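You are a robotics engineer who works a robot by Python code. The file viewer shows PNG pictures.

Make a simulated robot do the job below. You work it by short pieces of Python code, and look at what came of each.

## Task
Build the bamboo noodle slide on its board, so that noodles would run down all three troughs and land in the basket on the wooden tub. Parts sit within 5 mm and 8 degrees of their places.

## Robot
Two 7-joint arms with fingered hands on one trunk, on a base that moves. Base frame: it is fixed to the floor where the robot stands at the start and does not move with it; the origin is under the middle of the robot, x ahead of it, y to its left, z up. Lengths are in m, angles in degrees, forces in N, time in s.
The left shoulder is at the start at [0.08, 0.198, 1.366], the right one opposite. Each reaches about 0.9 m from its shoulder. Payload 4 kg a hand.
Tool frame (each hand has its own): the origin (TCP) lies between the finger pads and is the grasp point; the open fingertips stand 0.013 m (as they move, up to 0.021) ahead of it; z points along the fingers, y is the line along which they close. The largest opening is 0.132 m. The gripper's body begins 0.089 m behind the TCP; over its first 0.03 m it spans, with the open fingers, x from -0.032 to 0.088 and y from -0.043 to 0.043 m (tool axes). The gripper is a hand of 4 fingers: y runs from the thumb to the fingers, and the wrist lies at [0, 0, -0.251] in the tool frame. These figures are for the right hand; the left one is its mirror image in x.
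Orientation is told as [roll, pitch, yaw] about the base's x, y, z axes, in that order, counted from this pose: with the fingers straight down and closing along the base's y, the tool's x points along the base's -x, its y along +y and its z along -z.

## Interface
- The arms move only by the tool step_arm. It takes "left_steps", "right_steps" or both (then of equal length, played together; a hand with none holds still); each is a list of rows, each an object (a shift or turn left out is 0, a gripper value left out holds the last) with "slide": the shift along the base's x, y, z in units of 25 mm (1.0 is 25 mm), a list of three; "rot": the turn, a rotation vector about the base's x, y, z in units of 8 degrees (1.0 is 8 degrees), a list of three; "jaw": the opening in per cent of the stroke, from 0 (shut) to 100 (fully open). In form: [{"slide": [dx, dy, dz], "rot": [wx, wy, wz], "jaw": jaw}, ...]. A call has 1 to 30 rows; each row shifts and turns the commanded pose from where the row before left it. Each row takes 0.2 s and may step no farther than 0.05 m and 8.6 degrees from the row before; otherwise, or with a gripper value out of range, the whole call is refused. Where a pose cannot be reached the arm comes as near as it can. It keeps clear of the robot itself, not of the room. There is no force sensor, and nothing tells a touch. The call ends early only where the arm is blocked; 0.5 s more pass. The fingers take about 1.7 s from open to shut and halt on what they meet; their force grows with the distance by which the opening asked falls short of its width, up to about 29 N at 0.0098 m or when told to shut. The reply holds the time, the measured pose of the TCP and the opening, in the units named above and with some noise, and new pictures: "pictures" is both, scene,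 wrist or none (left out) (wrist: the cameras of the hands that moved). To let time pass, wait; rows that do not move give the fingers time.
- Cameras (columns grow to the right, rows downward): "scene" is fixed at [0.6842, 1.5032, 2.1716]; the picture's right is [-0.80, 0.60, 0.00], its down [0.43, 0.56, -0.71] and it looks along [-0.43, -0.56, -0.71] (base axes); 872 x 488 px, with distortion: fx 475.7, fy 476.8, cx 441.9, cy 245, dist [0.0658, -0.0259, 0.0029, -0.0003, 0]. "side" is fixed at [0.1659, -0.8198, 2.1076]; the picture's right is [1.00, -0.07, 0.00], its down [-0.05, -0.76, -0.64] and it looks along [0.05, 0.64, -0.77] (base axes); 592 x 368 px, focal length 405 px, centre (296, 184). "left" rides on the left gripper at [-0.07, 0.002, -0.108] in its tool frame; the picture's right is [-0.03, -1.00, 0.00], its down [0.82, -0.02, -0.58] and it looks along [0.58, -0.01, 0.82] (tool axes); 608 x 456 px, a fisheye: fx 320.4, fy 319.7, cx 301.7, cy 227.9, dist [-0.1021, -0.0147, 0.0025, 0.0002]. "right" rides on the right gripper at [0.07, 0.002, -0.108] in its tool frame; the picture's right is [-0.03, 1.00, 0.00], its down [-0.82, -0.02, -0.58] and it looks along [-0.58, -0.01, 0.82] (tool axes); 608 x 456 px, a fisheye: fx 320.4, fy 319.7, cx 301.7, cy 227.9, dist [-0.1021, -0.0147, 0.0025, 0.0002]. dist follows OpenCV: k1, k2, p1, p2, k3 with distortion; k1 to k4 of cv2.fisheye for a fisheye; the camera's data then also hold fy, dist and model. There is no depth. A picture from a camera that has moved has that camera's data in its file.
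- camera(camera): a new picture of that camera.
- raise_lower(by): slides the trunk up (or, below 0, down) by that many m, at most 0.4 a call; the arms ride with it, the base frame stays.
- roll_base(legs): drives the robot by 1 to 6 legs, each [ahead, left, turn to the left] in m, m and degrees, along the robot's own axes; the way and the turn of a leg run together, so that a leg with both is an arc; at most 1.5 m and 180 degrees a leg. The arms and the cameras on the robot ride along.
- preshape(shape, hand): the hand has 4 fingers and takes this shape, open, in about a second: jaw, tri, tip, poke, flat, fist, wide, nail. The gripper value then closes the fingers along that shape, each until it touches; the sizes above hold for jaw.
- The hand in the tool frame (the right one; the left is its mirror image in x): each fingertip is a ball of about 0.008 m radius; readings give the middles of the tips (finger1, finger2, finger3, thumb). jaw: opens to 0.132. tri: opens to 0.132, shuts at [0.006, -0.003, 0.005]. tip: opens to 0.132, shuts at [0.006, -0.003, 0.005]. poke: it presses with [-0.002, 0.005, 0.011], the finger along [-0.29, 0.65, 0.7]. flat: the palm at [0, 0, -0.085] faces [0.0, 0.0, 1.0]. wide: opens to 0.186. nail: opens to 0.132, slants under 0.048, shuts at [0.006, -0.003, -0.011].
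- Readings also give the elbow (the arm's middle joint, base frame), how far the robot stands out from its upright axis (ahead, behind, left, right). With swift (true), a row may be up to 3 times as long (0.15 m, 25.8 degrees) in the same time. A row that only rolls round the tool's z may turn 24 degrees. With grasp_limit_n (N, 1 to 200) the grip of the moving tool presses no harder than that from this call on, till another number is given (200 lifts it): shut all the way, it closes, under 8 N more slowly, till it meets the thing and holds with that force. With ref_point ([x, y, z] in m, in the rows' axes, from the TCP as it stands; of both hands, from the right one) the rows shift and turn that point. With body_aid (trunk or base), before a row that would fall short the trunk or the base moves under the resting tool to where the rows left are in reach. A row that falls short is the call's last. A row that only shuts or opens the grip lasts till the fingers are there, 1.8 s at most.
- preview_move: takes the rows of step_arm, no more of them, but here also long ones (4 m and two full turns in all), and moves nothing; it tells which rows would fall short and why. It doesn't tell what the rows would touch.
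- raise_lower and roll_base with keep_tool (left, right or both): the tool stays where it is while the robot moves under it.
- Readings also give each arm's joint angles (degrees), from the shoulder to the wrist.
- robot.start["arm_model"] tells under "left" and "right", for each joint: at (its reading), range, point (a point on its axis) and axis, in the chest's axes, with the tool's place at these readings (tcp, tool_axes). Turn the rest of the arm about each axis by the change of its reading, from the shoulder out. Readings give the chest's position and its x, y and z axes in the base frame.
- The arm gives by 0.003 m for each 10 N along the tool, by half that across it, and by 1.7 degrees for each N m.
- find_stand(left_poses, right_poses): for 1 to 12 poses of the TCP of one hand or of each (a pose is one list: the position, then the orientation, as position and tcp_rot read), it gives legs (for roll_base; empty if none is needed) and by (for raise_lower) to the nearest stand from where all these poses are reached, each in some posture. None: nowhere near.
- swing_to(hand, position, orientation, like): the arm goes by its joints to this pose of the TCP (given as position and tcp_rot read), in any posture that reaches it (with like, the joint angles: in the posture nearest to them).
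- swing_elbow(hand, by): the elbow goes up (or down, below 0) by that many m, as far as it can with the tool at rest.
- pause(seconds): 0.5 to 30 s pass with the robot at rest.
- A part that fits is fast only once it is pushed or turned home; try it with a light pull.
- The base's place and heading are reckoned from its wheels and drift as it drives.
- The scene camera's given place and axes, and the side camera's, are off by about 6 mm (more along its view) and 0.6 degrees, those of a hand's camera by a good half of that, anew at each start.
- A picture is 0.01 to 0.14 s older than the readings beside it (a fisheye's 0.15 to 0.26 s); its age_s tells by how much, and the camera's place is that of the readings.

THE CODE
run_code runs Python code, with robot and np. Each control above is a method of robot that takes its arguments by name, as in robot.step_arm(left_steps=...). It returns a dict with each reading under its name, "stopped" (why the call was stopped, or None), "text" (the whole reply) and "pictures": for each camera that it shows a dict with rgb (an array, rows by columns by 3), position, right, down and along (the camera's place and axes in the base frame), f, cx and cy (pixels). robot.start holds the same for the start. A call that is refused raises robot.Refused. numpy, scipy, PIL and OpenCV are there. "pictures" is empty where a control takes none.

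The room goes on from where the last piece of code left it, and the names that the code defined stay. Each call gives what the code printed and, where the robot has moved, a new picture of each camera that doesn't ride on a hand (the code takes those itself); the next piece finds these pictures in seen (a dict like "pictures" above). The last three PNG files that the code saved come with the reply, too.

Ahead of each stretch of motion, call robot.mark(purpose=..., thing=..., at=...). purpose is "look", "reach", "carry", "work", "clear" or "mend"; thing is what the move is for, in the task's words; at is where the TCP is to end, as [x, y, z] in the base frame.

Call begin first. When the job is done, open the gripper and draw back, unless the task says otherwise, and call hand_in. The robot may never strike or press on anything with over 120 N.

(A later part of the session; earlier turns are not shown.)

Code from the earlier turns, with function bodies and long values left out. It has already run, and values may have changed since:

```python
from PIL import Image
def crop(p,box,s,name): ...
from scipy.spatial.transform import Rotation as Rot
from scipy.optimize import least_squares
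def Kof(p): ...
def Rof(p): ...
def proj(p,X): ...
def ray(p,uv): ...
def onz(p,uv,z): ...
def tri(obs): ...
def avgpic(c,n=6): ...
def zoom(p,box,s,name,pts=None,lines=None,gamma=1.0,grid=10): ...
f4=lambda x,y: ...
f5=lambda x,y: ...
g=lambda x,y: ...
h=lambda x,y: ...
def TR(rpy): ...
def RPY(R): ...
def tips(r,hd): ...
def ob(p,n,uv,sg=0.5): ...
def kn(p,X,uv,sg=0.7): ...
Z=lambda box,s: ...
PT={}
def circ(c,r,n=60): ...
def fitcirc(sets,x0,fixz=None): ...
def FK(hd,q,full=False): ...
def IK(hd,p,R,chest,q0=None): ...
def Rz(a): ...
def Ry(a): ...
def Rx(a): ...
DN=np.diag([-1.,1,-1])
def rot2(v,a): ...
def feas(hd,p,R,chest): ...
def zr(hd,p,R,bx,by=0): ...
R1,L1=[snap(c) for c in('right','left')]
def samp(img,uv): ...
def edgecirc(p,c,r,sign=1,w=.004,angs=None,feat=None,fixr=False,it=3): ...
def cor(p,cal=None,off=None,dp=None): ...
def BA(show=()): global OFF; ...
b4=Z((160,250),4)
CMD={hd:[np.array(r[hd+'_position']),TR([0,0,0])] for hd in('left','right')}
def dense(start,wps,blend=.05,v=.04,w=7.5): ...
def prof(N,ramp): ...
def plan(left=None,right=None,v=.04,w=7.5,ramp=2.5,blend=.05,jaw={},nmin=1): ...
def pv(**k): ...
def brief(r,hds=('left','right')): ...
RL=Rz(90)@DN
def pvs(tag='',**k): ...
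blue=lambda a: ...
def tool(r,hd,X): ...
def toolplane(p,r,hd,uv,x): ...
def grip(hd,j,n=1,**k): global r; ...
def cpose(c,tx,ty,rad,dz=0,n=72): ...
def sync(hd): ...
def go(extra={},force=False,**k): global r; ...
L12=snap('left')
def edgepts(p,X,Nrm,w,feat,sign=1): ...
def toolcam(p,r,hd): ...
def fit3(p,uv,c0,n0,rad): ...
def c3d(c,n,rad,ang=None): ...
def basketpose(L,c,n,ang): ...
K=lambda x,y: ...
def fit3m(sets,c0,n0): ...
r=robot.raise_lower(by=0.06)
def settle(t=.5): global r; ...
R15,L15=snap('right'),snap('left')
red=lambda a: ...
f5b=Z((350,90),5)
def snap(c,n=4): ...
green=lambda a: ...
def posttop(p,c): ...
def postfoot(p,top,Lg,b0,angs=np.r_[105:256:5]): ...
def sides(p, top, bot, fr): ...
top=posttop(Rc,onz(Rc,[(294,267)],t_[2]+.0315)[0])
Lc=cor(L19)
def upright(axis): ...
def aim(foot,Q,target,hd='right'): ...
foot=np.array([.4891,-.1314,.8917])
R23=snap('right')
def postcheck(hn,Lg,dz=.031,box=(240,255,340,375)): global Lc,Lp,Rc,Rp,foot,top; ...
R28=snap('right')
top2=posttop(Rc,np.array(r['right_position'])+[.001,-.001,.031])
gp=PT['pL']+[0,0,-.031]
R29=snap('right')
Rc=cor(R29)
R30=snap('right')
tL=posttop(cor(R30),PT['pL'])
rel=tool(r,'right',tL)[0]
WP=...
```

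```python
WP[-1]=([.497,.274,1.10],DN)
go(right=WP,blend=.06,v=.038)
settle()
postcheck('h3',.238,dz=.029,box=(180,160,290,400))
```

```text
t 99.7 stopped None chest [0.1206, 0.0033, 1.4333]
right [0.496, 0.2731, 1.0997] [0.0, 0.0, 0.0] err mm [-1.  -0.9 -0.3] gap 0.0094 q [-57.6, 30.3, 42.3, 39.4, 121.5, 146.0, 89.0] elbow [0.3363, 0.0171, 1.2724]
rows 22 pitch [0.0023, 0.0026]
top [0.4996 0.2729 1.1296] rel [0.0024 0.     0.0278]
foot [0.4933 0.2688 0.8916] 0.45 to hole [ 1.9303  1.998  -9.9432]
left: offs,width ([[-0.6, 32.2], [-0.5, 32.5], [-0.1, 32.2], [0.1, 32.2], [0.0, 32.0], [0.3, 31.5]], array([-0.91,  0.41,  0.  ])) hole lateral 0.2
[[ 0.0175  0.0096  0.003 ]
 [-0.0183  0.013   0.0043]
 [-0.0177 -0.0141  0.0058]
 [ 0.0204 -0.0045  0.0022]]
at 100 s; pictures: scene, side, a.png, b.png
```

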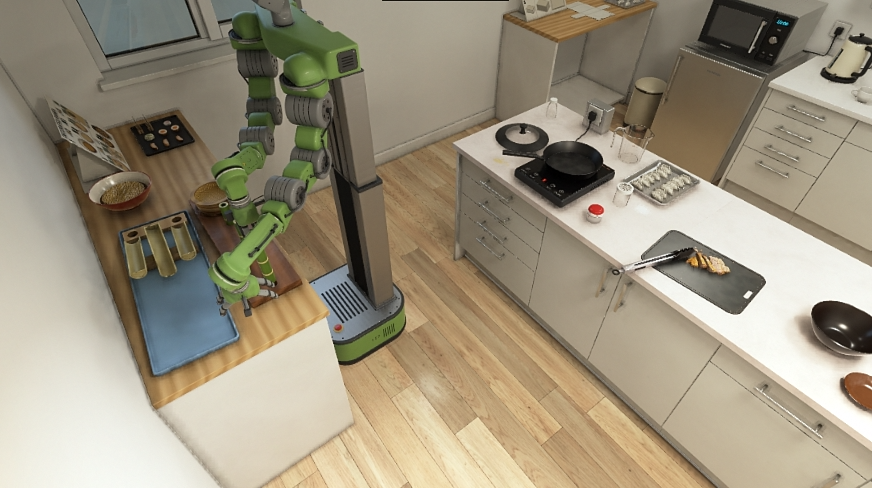

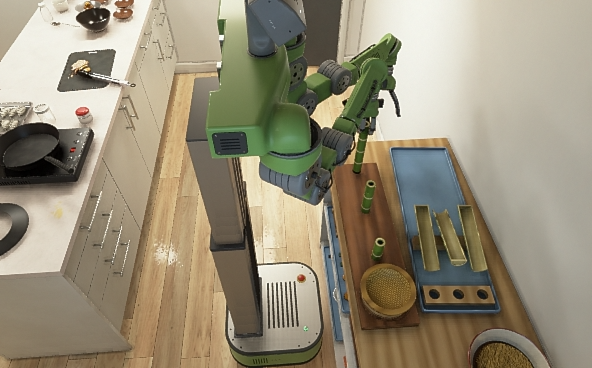

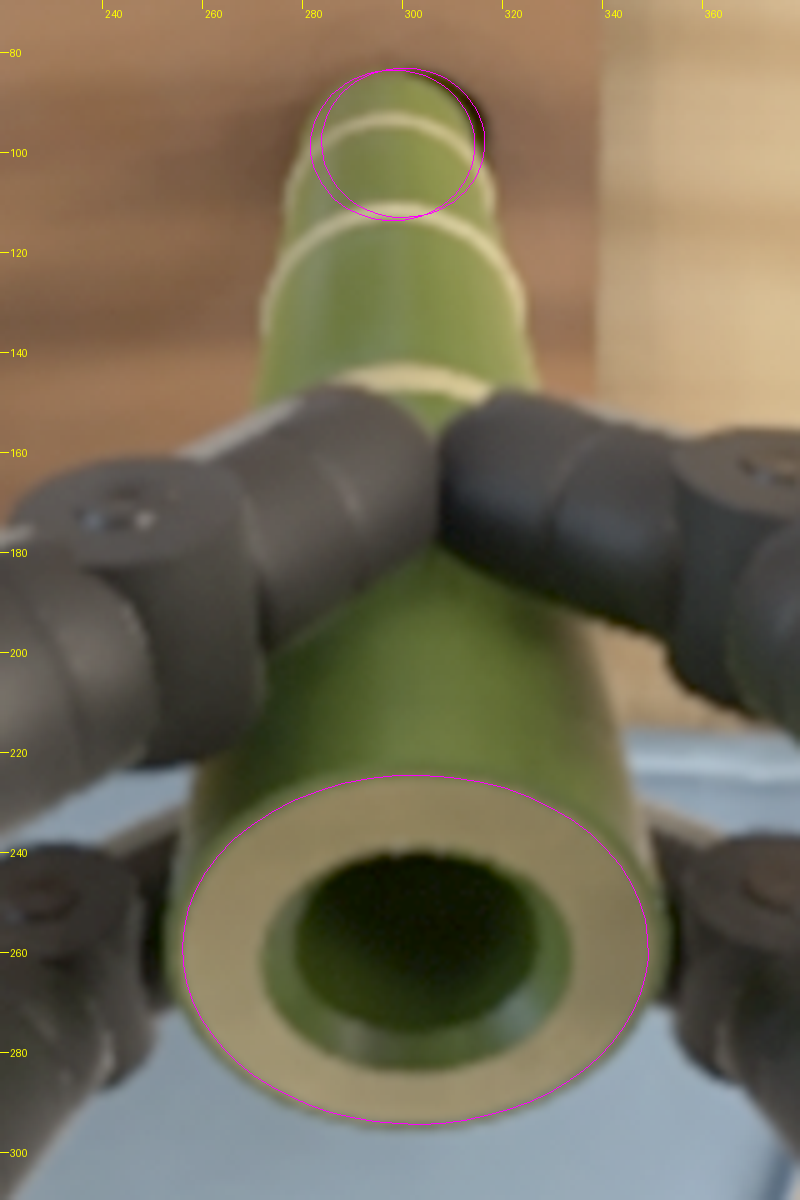

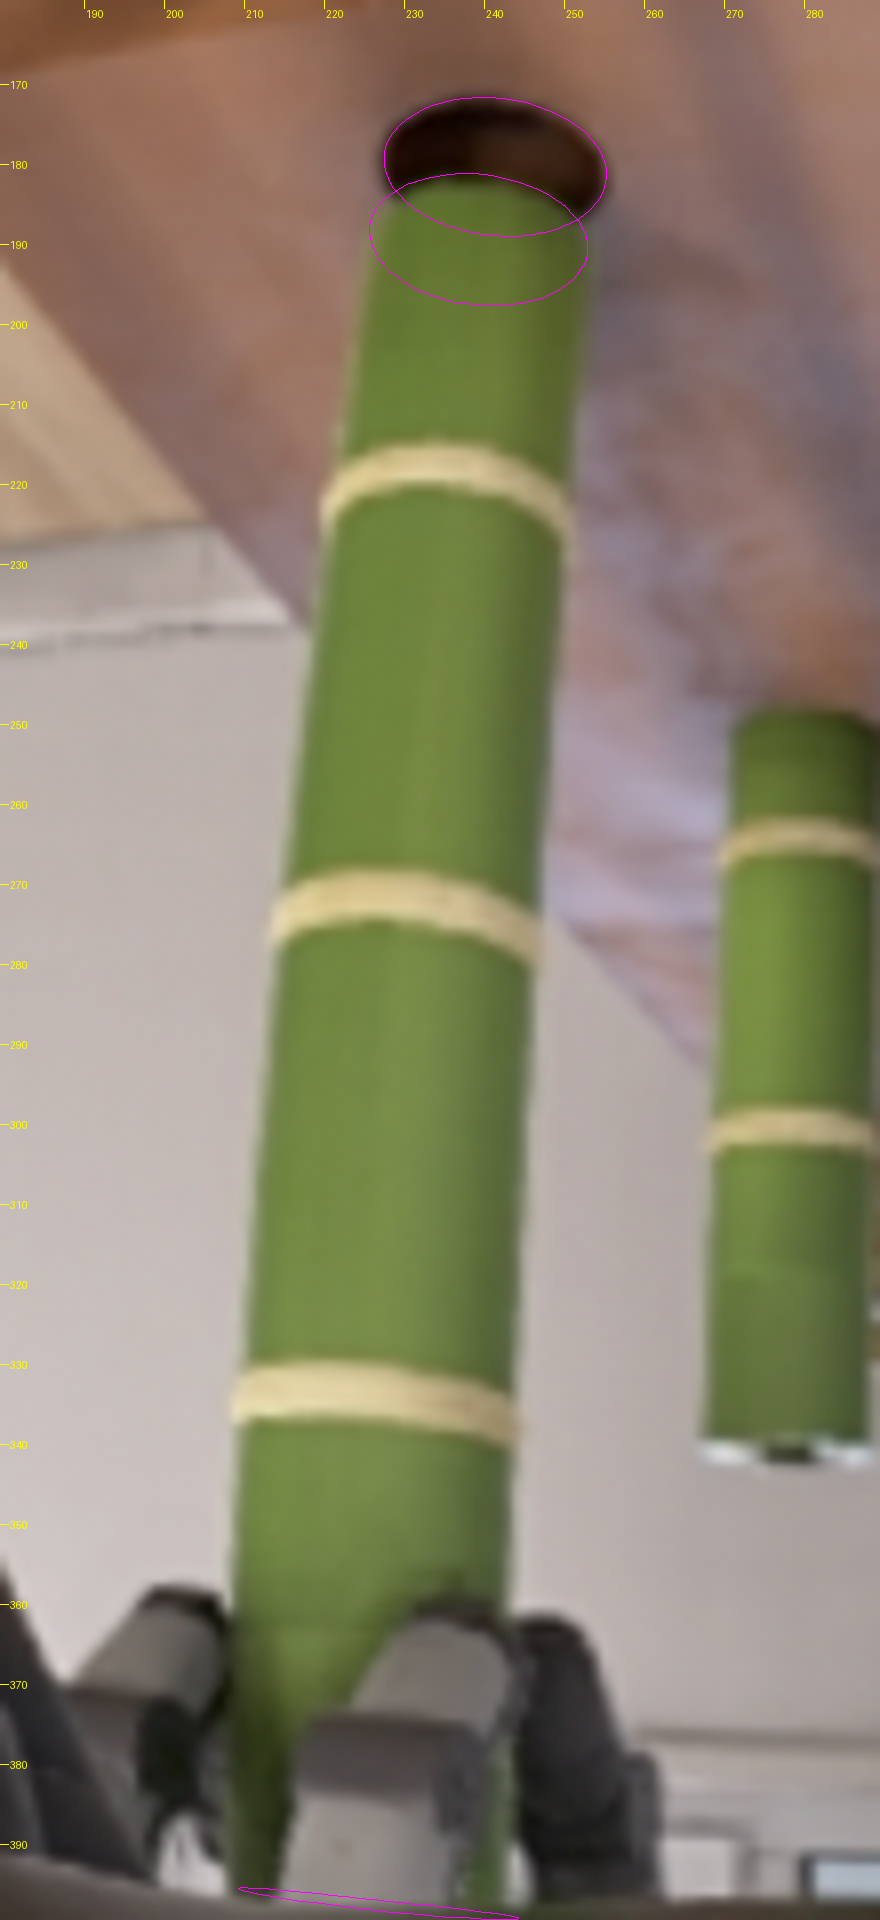

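```python
Q=upright(top-foot); p1,R1_=aim(foot,Q,[foot[0]+.0015,foot[1]+.0028,.8835]); print(p1,RPY(R1_))
go(right=[(p1,R1_)],v=.004,w=1.0,ramp=1.5)
settle()
postcheck('h3',.238,dz=.029,box=(200,160,280,240))
zoom(Rc,(270,65,330,125),14,'a.png',gamma=.6); zoom(Lc,(210,160,270,220),14,'b.png',gamma=.7)
```

```text
[0.4929 0.2731 1.092 ] [ 1.0054 -1.5149 -0.0133]
t 101.9 stopped None chest [0.1207, 0.0031, 1.4333]
right [0.4926, 0.2702, 1.092] [0.7, -0.9, 0.2] err mm [-0.3 -2.9  0. ] gap 0.0094 q [-58.1, 27.7, 42.3, 42.5, 122.0, 144.6, 90.3] elbow [0.3306, 0.0157, 1.2622]
rows 4 pitch [0.0023, 0.0025]
top [0.4936 0.2697 1.1208] rel [ 0.001  -0.0006  0.0285]
foot [0.4926 0.2683 0.8828] 0.23 to hole [ 2.593   2.4698 -1.1405]
left: offs,width ([[-0.8, 32.5], [-0.9, 32.2], [-0.8, 33.5], [-0.5, 32.5], [-0.5, 32.0], [-0.5, 32.0]], array([-0.91,  0.42,  0.  ])) hole lateral 0.9
[[ 0.0175  0.0096  0.003 ]
 [-0.0183  0.013   0.0043]
 [-0.0177 -0.0141  0.0058]
 [ 0.0204 -0.0045  0.0022]]
at 102 s; pictures: scene, side, a.png, b.png
```

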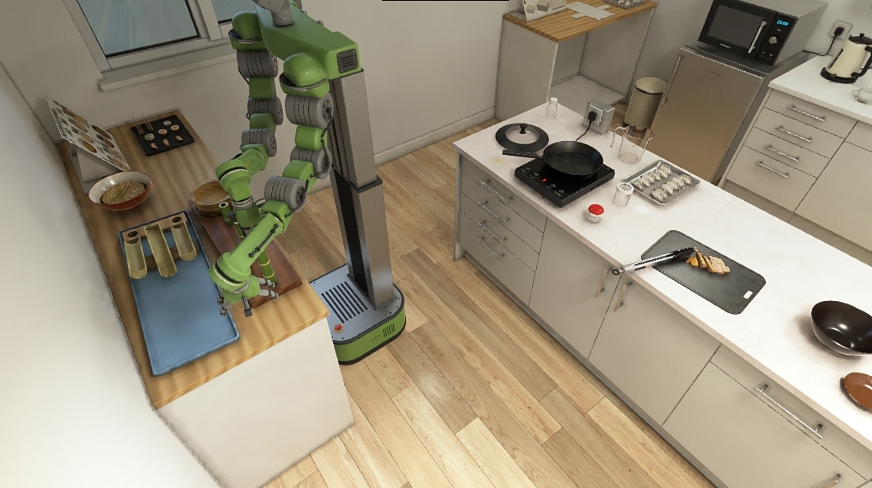

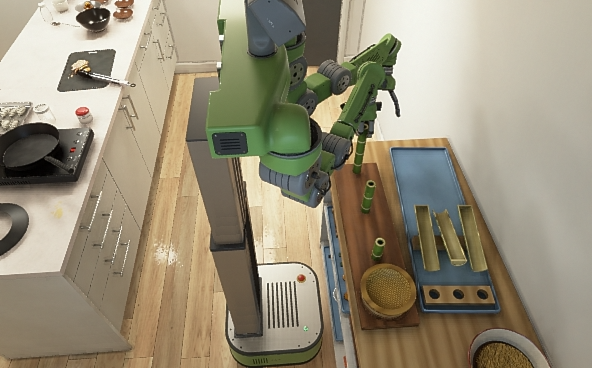

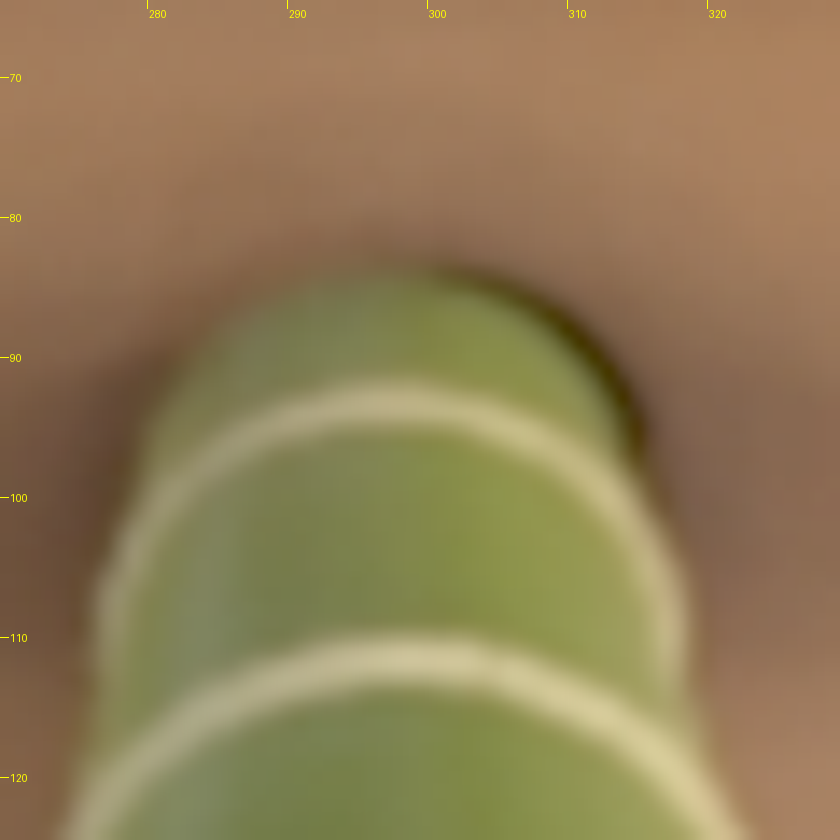

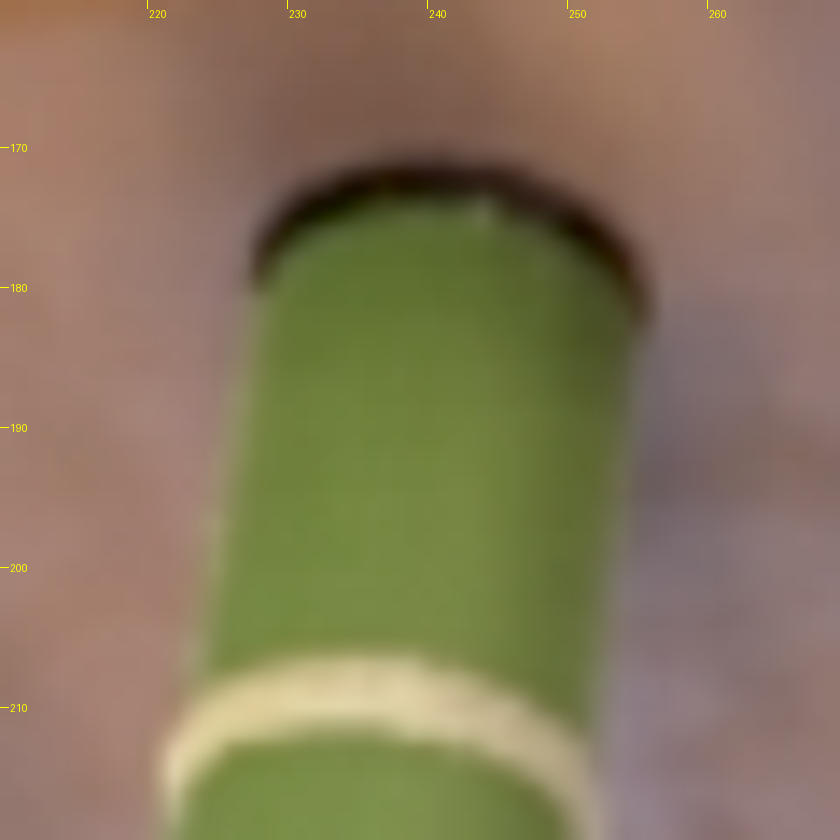

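```python
p0=CMD['right'][0]+[.0006,.0014,0]
go(right=[(p0,None,0),(p0-[0,0,.008],None)],v=.0035,ramp=1)
if r['right_position'][2]-CMD['right'][0][2]<.0025:
    robot.mark(purpose='work',thing='tall bamboo post',at=list(p0-[0,0,.024]))
    go(right=[(p0+[0,0,-.0275],None)],v=.006,ramp=1.5)
R32=snap('right');Rc=cor(R32)
top2=posttop(Rc,np.array(r['right_position'])+[.001,-.001,.029]); print('top',top2,'rel',tool(r,'right',top2))
zoom(cor(snap('left')),(190,160,330,400),5,'b.png',gamma=.8)
```

```text
t 103.5 stopped None chest [0.1208, 0.0031, 1.4333]
right [0.4934, 0.2735, 1.0836] [0.7, -1.0, 0.2] err mm [-0.1 -1.  -0.4] gap 0.0094 q [-58.2, 28.2, 40.3, 43.3, 123.3, 142.8, 91.8] elbow [0.3314, 0.0145, 1.2568]
rows 4 pitch [0.0024, 0.0025]
t 105.0 stopped None chest [0.1202, 0.0037, 1.4341]
right [0.4934, 0.2744, 1.0685] [1.2, -1.4, 0.1] err mm [-0.1 -0.1  4. ] gap 0.0096 q [-58.2, 28.1, 37.2, 45.2, 125.9, 139.4, 94.3] elbow [0.3285, 0.0114, 1.2494]
rows 5 pitch [0.0015, 0.0017]
top [0.4943 0.2738 1.0977] rel [[-0.0016  0.     -0.0292]]
at 105 s; pictures: scene, side, b.png
```

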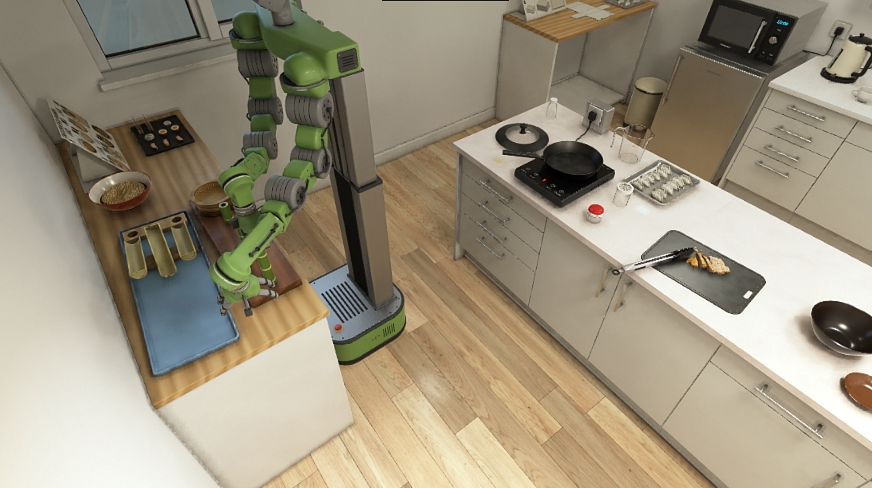

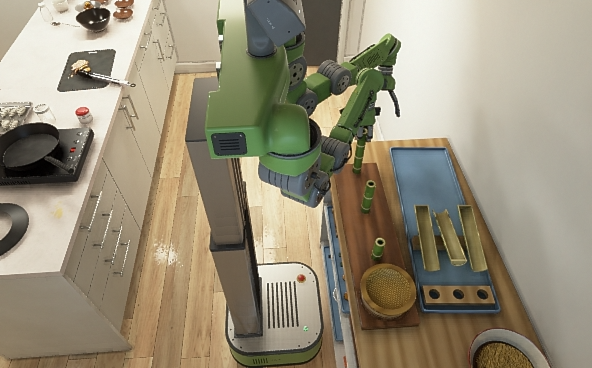

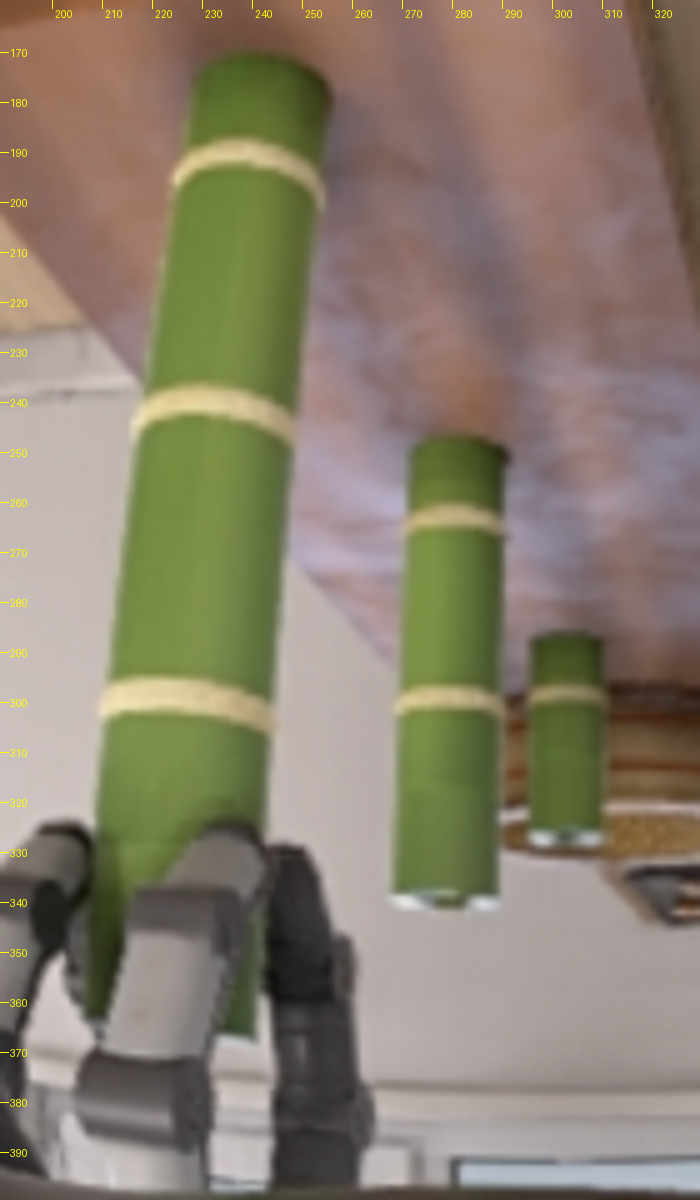

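```python
TP=np.array([PT[k] for k in PT if k[1]=='_'])
zoom(cor(R29),(360,0,580,200),6,'a.png',pts=TP,gamma=.8,grid=20); zoom(cor(R23),(370,0,608,290),5,'b.png',pts=TP,gamma=.8,grid=20); zoom(cor(L12),(330,190,570,400),5,'c.png',gamma=.8,grid=20)
```

```text
at 105 s; pictures: a.png, b.png, c.png
```

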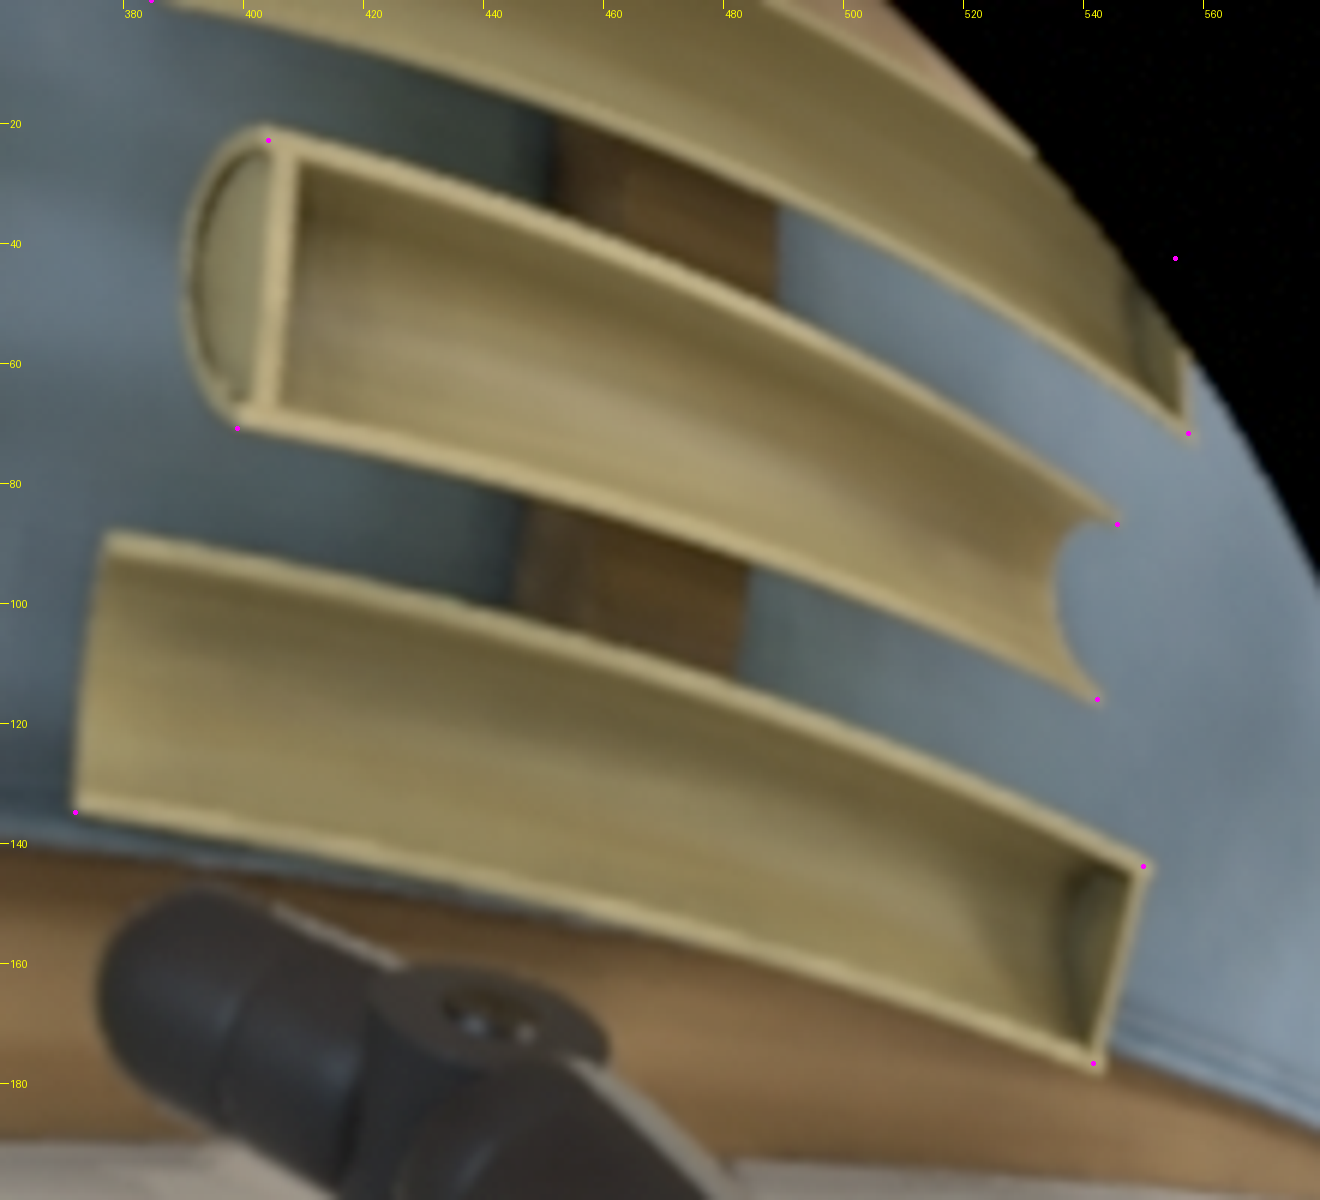

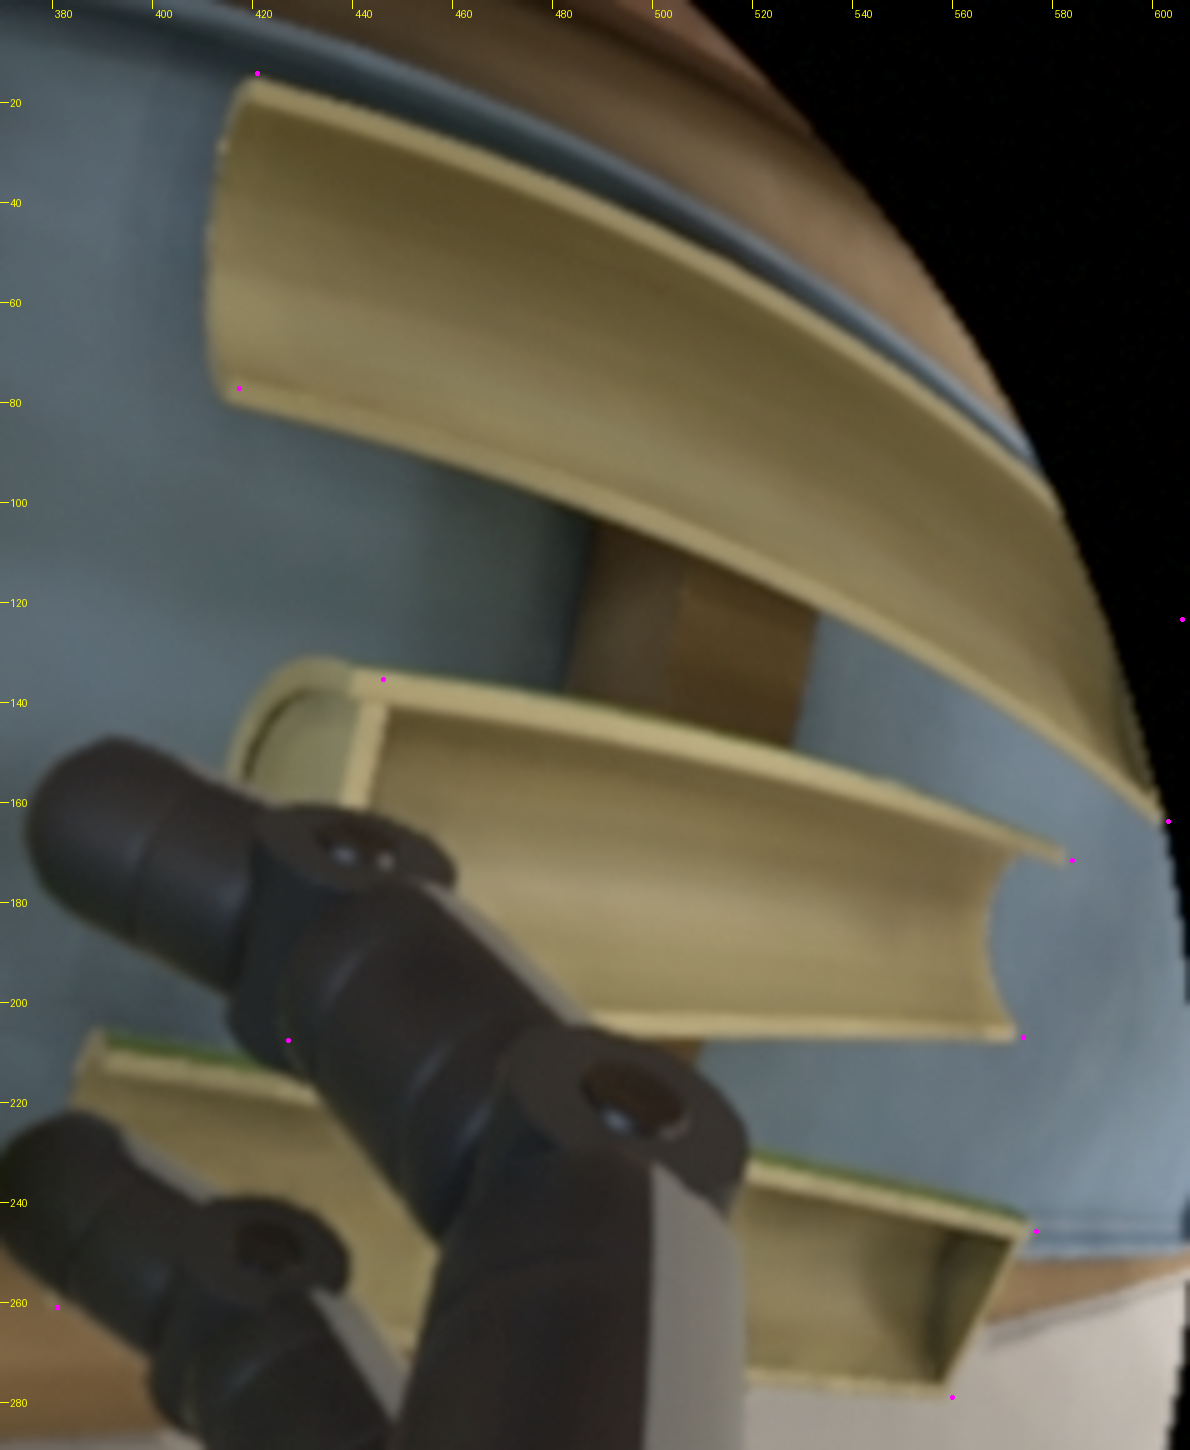

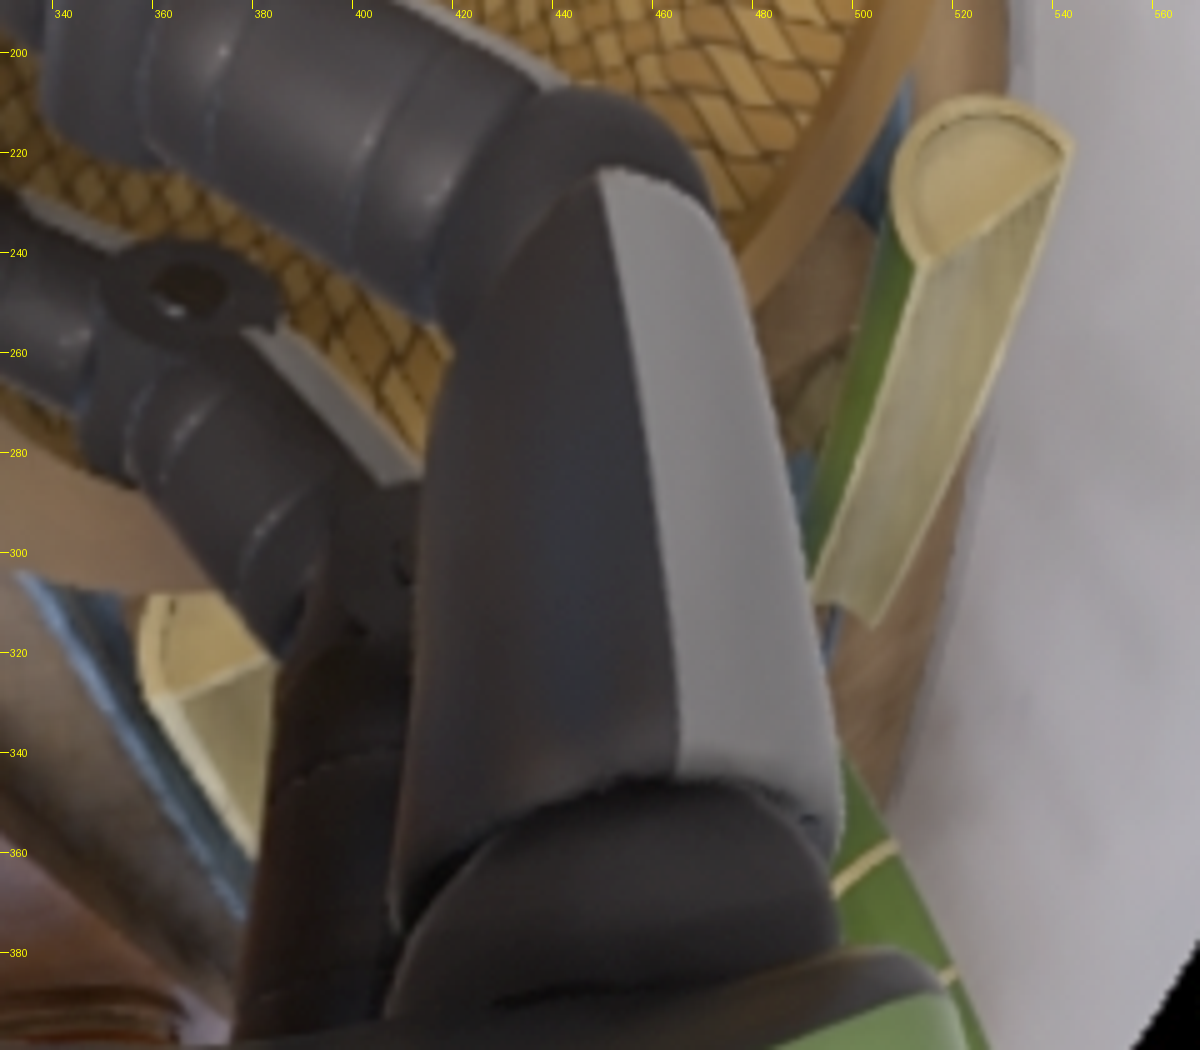

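```python
p6=Z((360,0),6);q5=Z((370,0),5);l5=Z((330,190),5)
TOBS=[(R29,p6,dict(B_cn=(262,123),B_cf=(236,426),B_on=(1122,520),B_of=(1101,704),C_on=(105,530),C_of=(73,815),C_cn=(1154,864),C_cf=(1103,1075),A_cf=(1195,442))),
(R23,q5,dict(A_on=(247,75),A_of=(224,404),B_cn=(352,667),B_on=(1068,850),B_of=(1016,1040),C_on=(104,1047),C_cn=(1030,1220),C_cf=(948,1396))),
(R15,f5b,dict(A_on=(293,112),A_cn=(1229,465),A_cf=(1170,666),B_on=(1076,673),B_of=(1006,836),C_cn=(994,1013),C_cf=(905,1150),C_of=(70,1120),C_on=(116,938),B_cf=(240,985))),
(R1,b4,dict(A_on=(414,282),A_of=(421,396),B_cn=(443,548))),
(L12,l5,dict(C_cn=(917,268),C_cf=(1077,148),C_of=(876,630),A_cn=(150,703)))]
def tframe(c,yaw,sl,roll=0): return Rz(yaw)@Rx(sl)@Ry(roll)   # local y runs from the open end up to the closed end
def corners(c,F,Lg,W,flip):
    s_=-1 if flip else 1
    return {k:c+F@[s_*x*W/2,y*Lg/2,0] for k,(x,y) in dict(on=(-1,-1),of=(1,-1),cn=(-1,1),cf=(1,1)).items()}
def res(x):
    Lg,W,sl,z=x[:4]; P={}
    for i,T in enumerate('ABC'):
        c=np.r_[x[4+3*i:6+3*i],z]; F=tframe(c,x[6+3*i],sl)
        for k,v in corners(c,F,Lg,W,T=='B').items(): P[T+'_'+k]=v
    o=[]
    for j,(p,f,d) in enumerate(TOBS):
        dp=x[13+3*j:16+3*j]; pc=cor(p)
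        for k,q in d.items(): o+=list(proj(pc,P[k]+dp)[0]-f(*q))
        o+=list(dp/.001)
    return np.array(o)
o=least_squares(res,np.r_[.238,.052,10,.932,.67,-.09,-4.3,.749,-.084,175.7,.826,-.1,-4.3,np.zeros(15)],loss='soft_l1',x_scale=np.r_[.01,.01,2,.01,[.01,.01,2]*3,[.01]*15])
print(o.x,np.abs(o.fun).mean())
TL,TW,TS,TZ=o.x[:4]; TRO={T:(np.r_[o.x[4+3*i:6+3*i],TZ],o.x[6+3*i]) for i,T in enumerate('ABC')}
def outline(c,F,Lg=None,W=None):
    Lg=Lg or TL;W=W or TW; u=np.linspace(-1,1,30)[:,None]; v=np.ones_like(u)
    L_=np.vstack([np.hstack([-v,u]),np.hstack([u,v]),np.hstack([v,-u]),np.hstack([-u,-v])])*[W/2,Lg/2]
    return c+np.c_[L_,np.zeros(len(L_))]@F.T
cA,yA=TRO['A'];FA=tframe(cA,yA,TS);RA=FA@RL
gA=cA+FA@[0,0,.001]
print(gA,RPY(RA))
```

```text
[  0.2407   0.0518   8.8398   0.9321   0.6703  -0.0875  -4.1305   0.7487  -0.0852 175.4936   0.8254  -0.1     -4.5709  -0.0002   0.0008   0.0007
   0.0009  -0.0008  -0.002    0.0003   0.0002   0.0002  -0.0004   0.      -0.0013  -0.0003  -0.0002   0.0029] 0.4728003710748029
[ 0.6703 -0.0877  0.9331] [ 0.     -8.8398 85.8695]
at 105 s; pictures: none, as the robot has not moved
```

```python
robot.mark(purpose='clear',thing='tall bamboo post',at=[.494,.272,1.14])
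grip('right',47)
gA=cA+FA@[0,.004,.001]; nA=FA[:,2]
robot.mark(purpose='reach',thing='lowest trough',at=list(gA))
go(right=[([.494,.273,1.145],DN,.02),([.64,.10,1.12],Rz(40)@DN,.12),(gA+nA*.09,RA,.03),(gA+nA*.04,RA)],v=.04)
settle()
R33=snap('right');Rc=cor(R33);L33=snap('left')
def troughs(): return [outline(c,tframe(c,y,TS)) for c,y in TRO.values()]
zoom(Rc,(0,0,608,456),2,'a.png',lines=troughs(),pts=[[.495,-.129,.973],[.495,.071,1.035]],gamma=.8,grid=50)
Lc=cor(L33);zoom(Lc,(190,160,450,400),4,'b.png',lines=[circ([*PT[n][:2],z],.016) for n,z in(('h1',.973),('h2',1.035),('h3',1.097))],gamma=.8,grid=20)
```

```text
t 106.1 stopped None chest [0.1203, 0.0031, 1.4333]
right [0.4931, 0.2735, 1.0635] [0.9, -1.2, 0.2] err mm [-0.4 -1.  -1. ] gap 0.0629 q [-58.2, 27.8, 36.9, 45.4, 126.1, 139.1, 94.5] elbow [0.3251, 0.0108, 1.2462]
[[ 0.0183  0.0393  0.0056]
 [-0.0179  0.0393  0.0062]
 [-0.0178 -0.0398  0.0047]
 [ 0.0187 -0.0394  0.0045]]
t 110.2 stopped None chest [0.1224, 0.0024, 1.4327]
right [0.6694, -0.0913, 0.9706] [0.2, -8.8, 85.7] err mm [-0.7 -1.4 -2.6] gap 0.0626 q [-8.0, -1.5, 68.3, 27.9, 151.4, 113.3, -24.4] elbow [0.3603, -0.171, 1.2332]
rows 18 pitch [0.0026, 0.0013]
at 111 s; pictures: scene, side, a.png, b.png
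```

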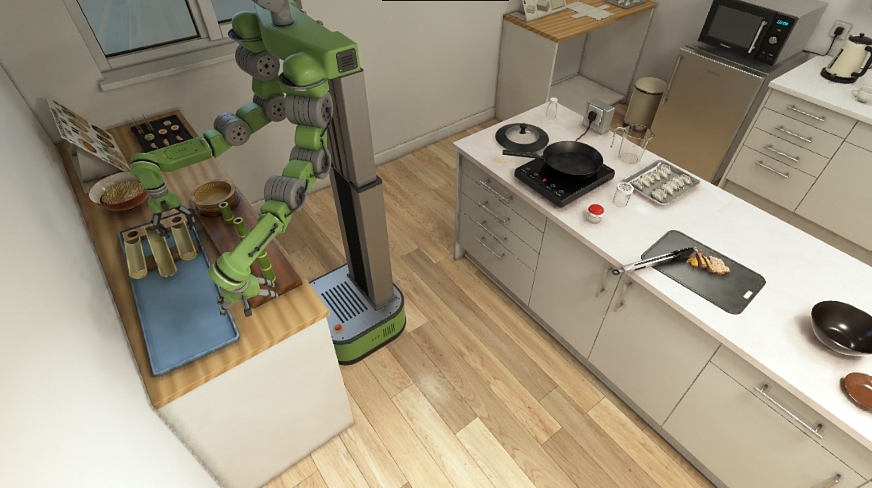

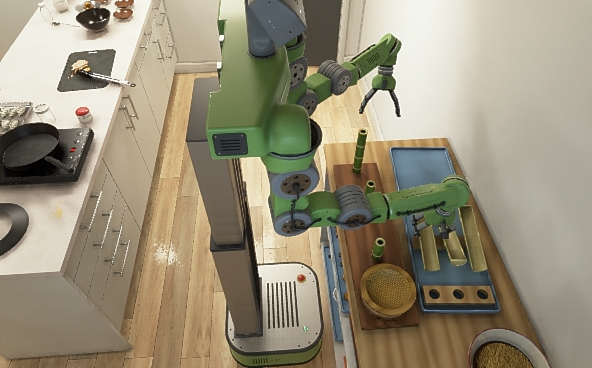

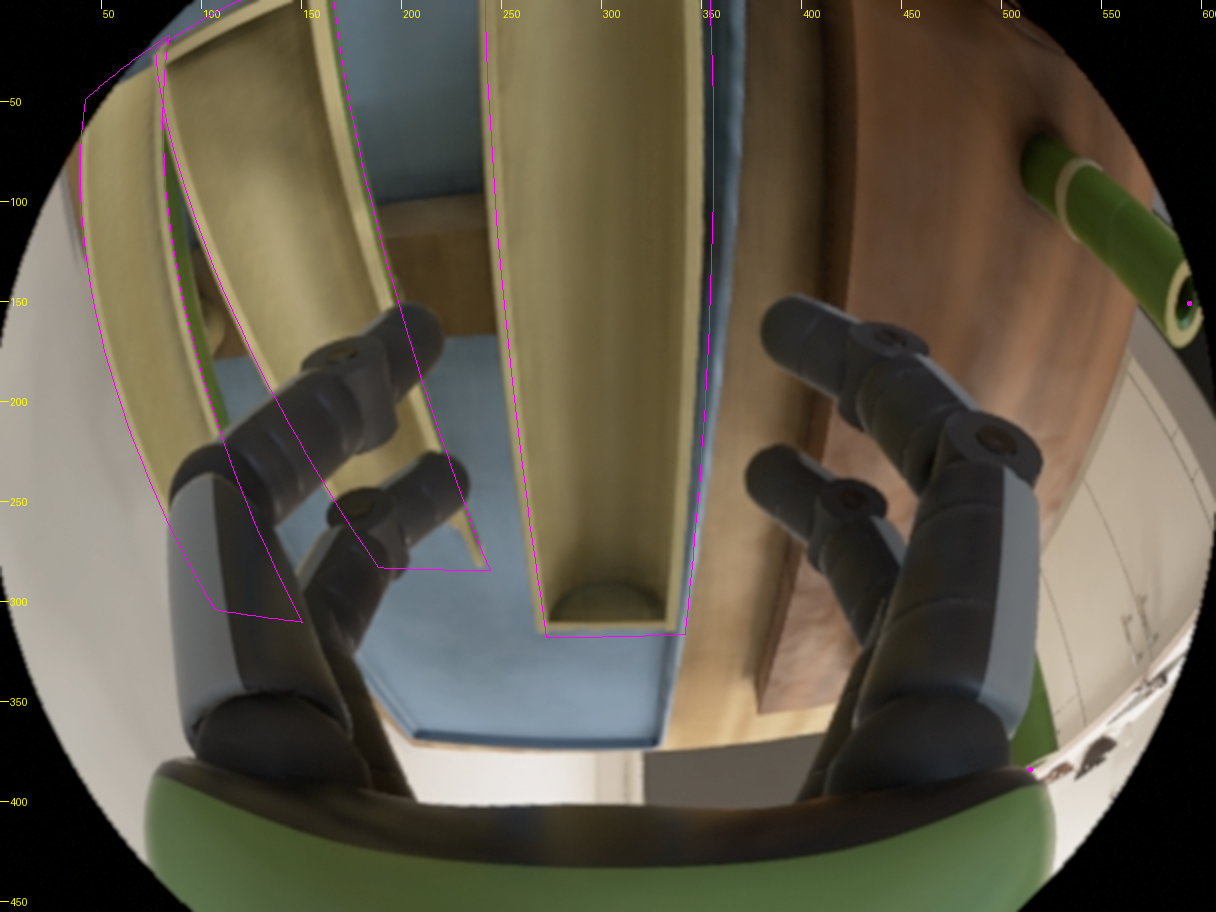

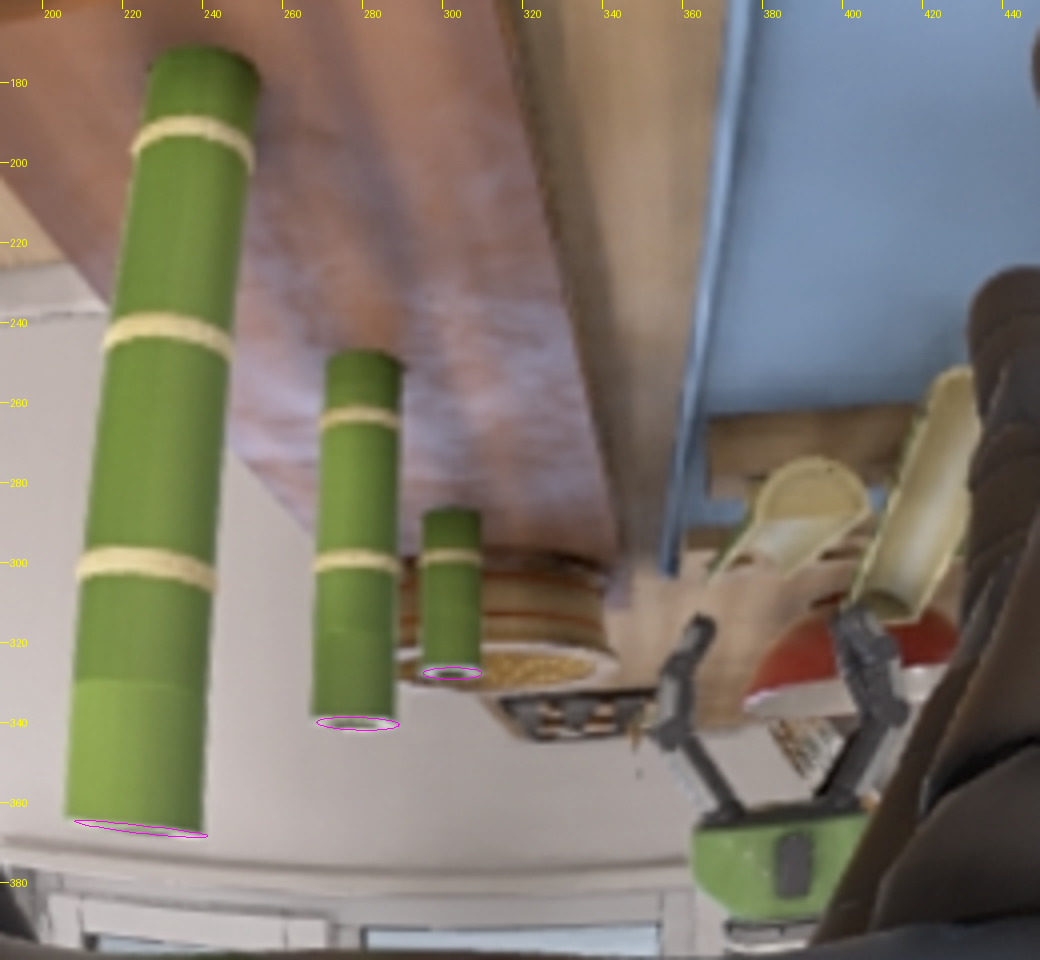

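```python
lum=lambda a:(a[...,0]*.3+a[...,1]*.7)**.7
def troughfit(p,c,F,sr=1.0,sp=1.0,ys=None,ws=(.004,.0025,.002),feat=lum,end=True,sz=.003):
    c0=c.copy();F0=F.copy(); ys=np.linspace(-.075,.115,39) if ys is None else ys
    for w in ws:
        E=[]
        for s_ in(-1,1):
            X=c+np.c_[np.full(len(ys),s_*TW/2),ys,0*ys]@F.T; uv=edgepts(p,X,np.tile(s_*F[:,0],(len(ys),1)),w,feat,-1); E.append((uv,0,s_*TW/2))
        if end:
            xs=np.linspace(-.02,.02,9); X=c+np.c_[xs,np.full(9,TL/2),0*xs]@F.T; uv=edgepts(p,X,np.tile(F[:,1],(9,1)),w*2,feat,-1); E.append((uv,1,TL/2))
        D=[(ray(p,uv),k,v) for uv,k,v in E if len(uv)]
        def res(x):
            Fx=F0@Rot.from_rotvec(x[3:]).as_matrix(); cx=c0+x[:3]; o=[]
            for d,k,v in D:
                dl=d@Fx; ol=(p['position']-cx)@Fx; P=ol+dl*(-ol[2]/dl[:,2])[:,None]; o+=list((P[:,k]-v)/(.0003 if k==0 else .0008))
            return np.r_[o,x[3]/np.radians(sp),x[4]/np.radians(sr),x[2]/sz,x[1]/.004]
        o=least_squares(res,np.zeros(6),loss='cauchy',x_scale=.01); c=c0+o.x[:3]; F=F0@Rot.from_rotvec(o.x[3:]).as_matrix()
    return c,F,float(np.median(np.abs(o.fun))*.3)
def ang(F): return Rot.from_matrix(F).as_euler('ZXY',degrees=True).round(2)
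c,F,e=troughfit(Rc,cA,FA); print(c,ang(F),e)
zoom(Rc,(200,0,400,340),3,'a.png',lines=[outline(c,F)],gamma=.8,grid=20)
print('post1 top',edgecirc(Rc,[.495,-.129,.973],.0104,feat=red,w=.004,fixr=True)[:3])
cA=np.r_[c[0],(c[1]+cA[1])/2,cA[2]]; FA=tframe(cA,ang(F)[0],TS);RA=FA@RL
gA=cA+FA@[0,.004,.001]; cmdA=gA+[.0005,.001,.001]
go(right=[(cmdA+nA*.02,RA),(cmdA,RA)],v=.011,ramp=2,blend=.01)
R34=snap('right');Rc=cor(R34)
c,F,e=troughfit(Rc,cA,FA); print(c,ang(F),e,'in tool',tool(r,'right',c))
zoom(Rc,(0,0,608,456),2,'b.png',lines=[outline(c,F)],gamma=.8,grid=50)
```

```text
[ 0.6727 -0.0883  0.9306] [-4.46  8.34  0.3 ] 0.11828745727939309
post1 top (array([ 0.4963, -0.1291,  0.973 ]), np.float64(0.01039901027757189), 0.36947862268781223)
t 112.1 stopped None chest [0.1225, 0.0023, 1.4327]
right [0.6724, -0.0841, 0.9346] [0.3, -8.7, 85.7] err mm [-1.1 -1.  -0.1] gap 0.0626 q [-8.8, 1.5, 61.0, 27.7, 154.6, 106.9, -21.0] elbow [0.3664, -0.1711, 1.2207]
rows 6 pitch [0.0027, 0.0012]
[ 0.6716 -0.0862  0.9294] [-4.4   9.12 -0.18] 0.13012776050505548 in tool [[0.0029 0.0007 0.0048]]
at 112 s; pictures: scene, side, a.png, b.png
```

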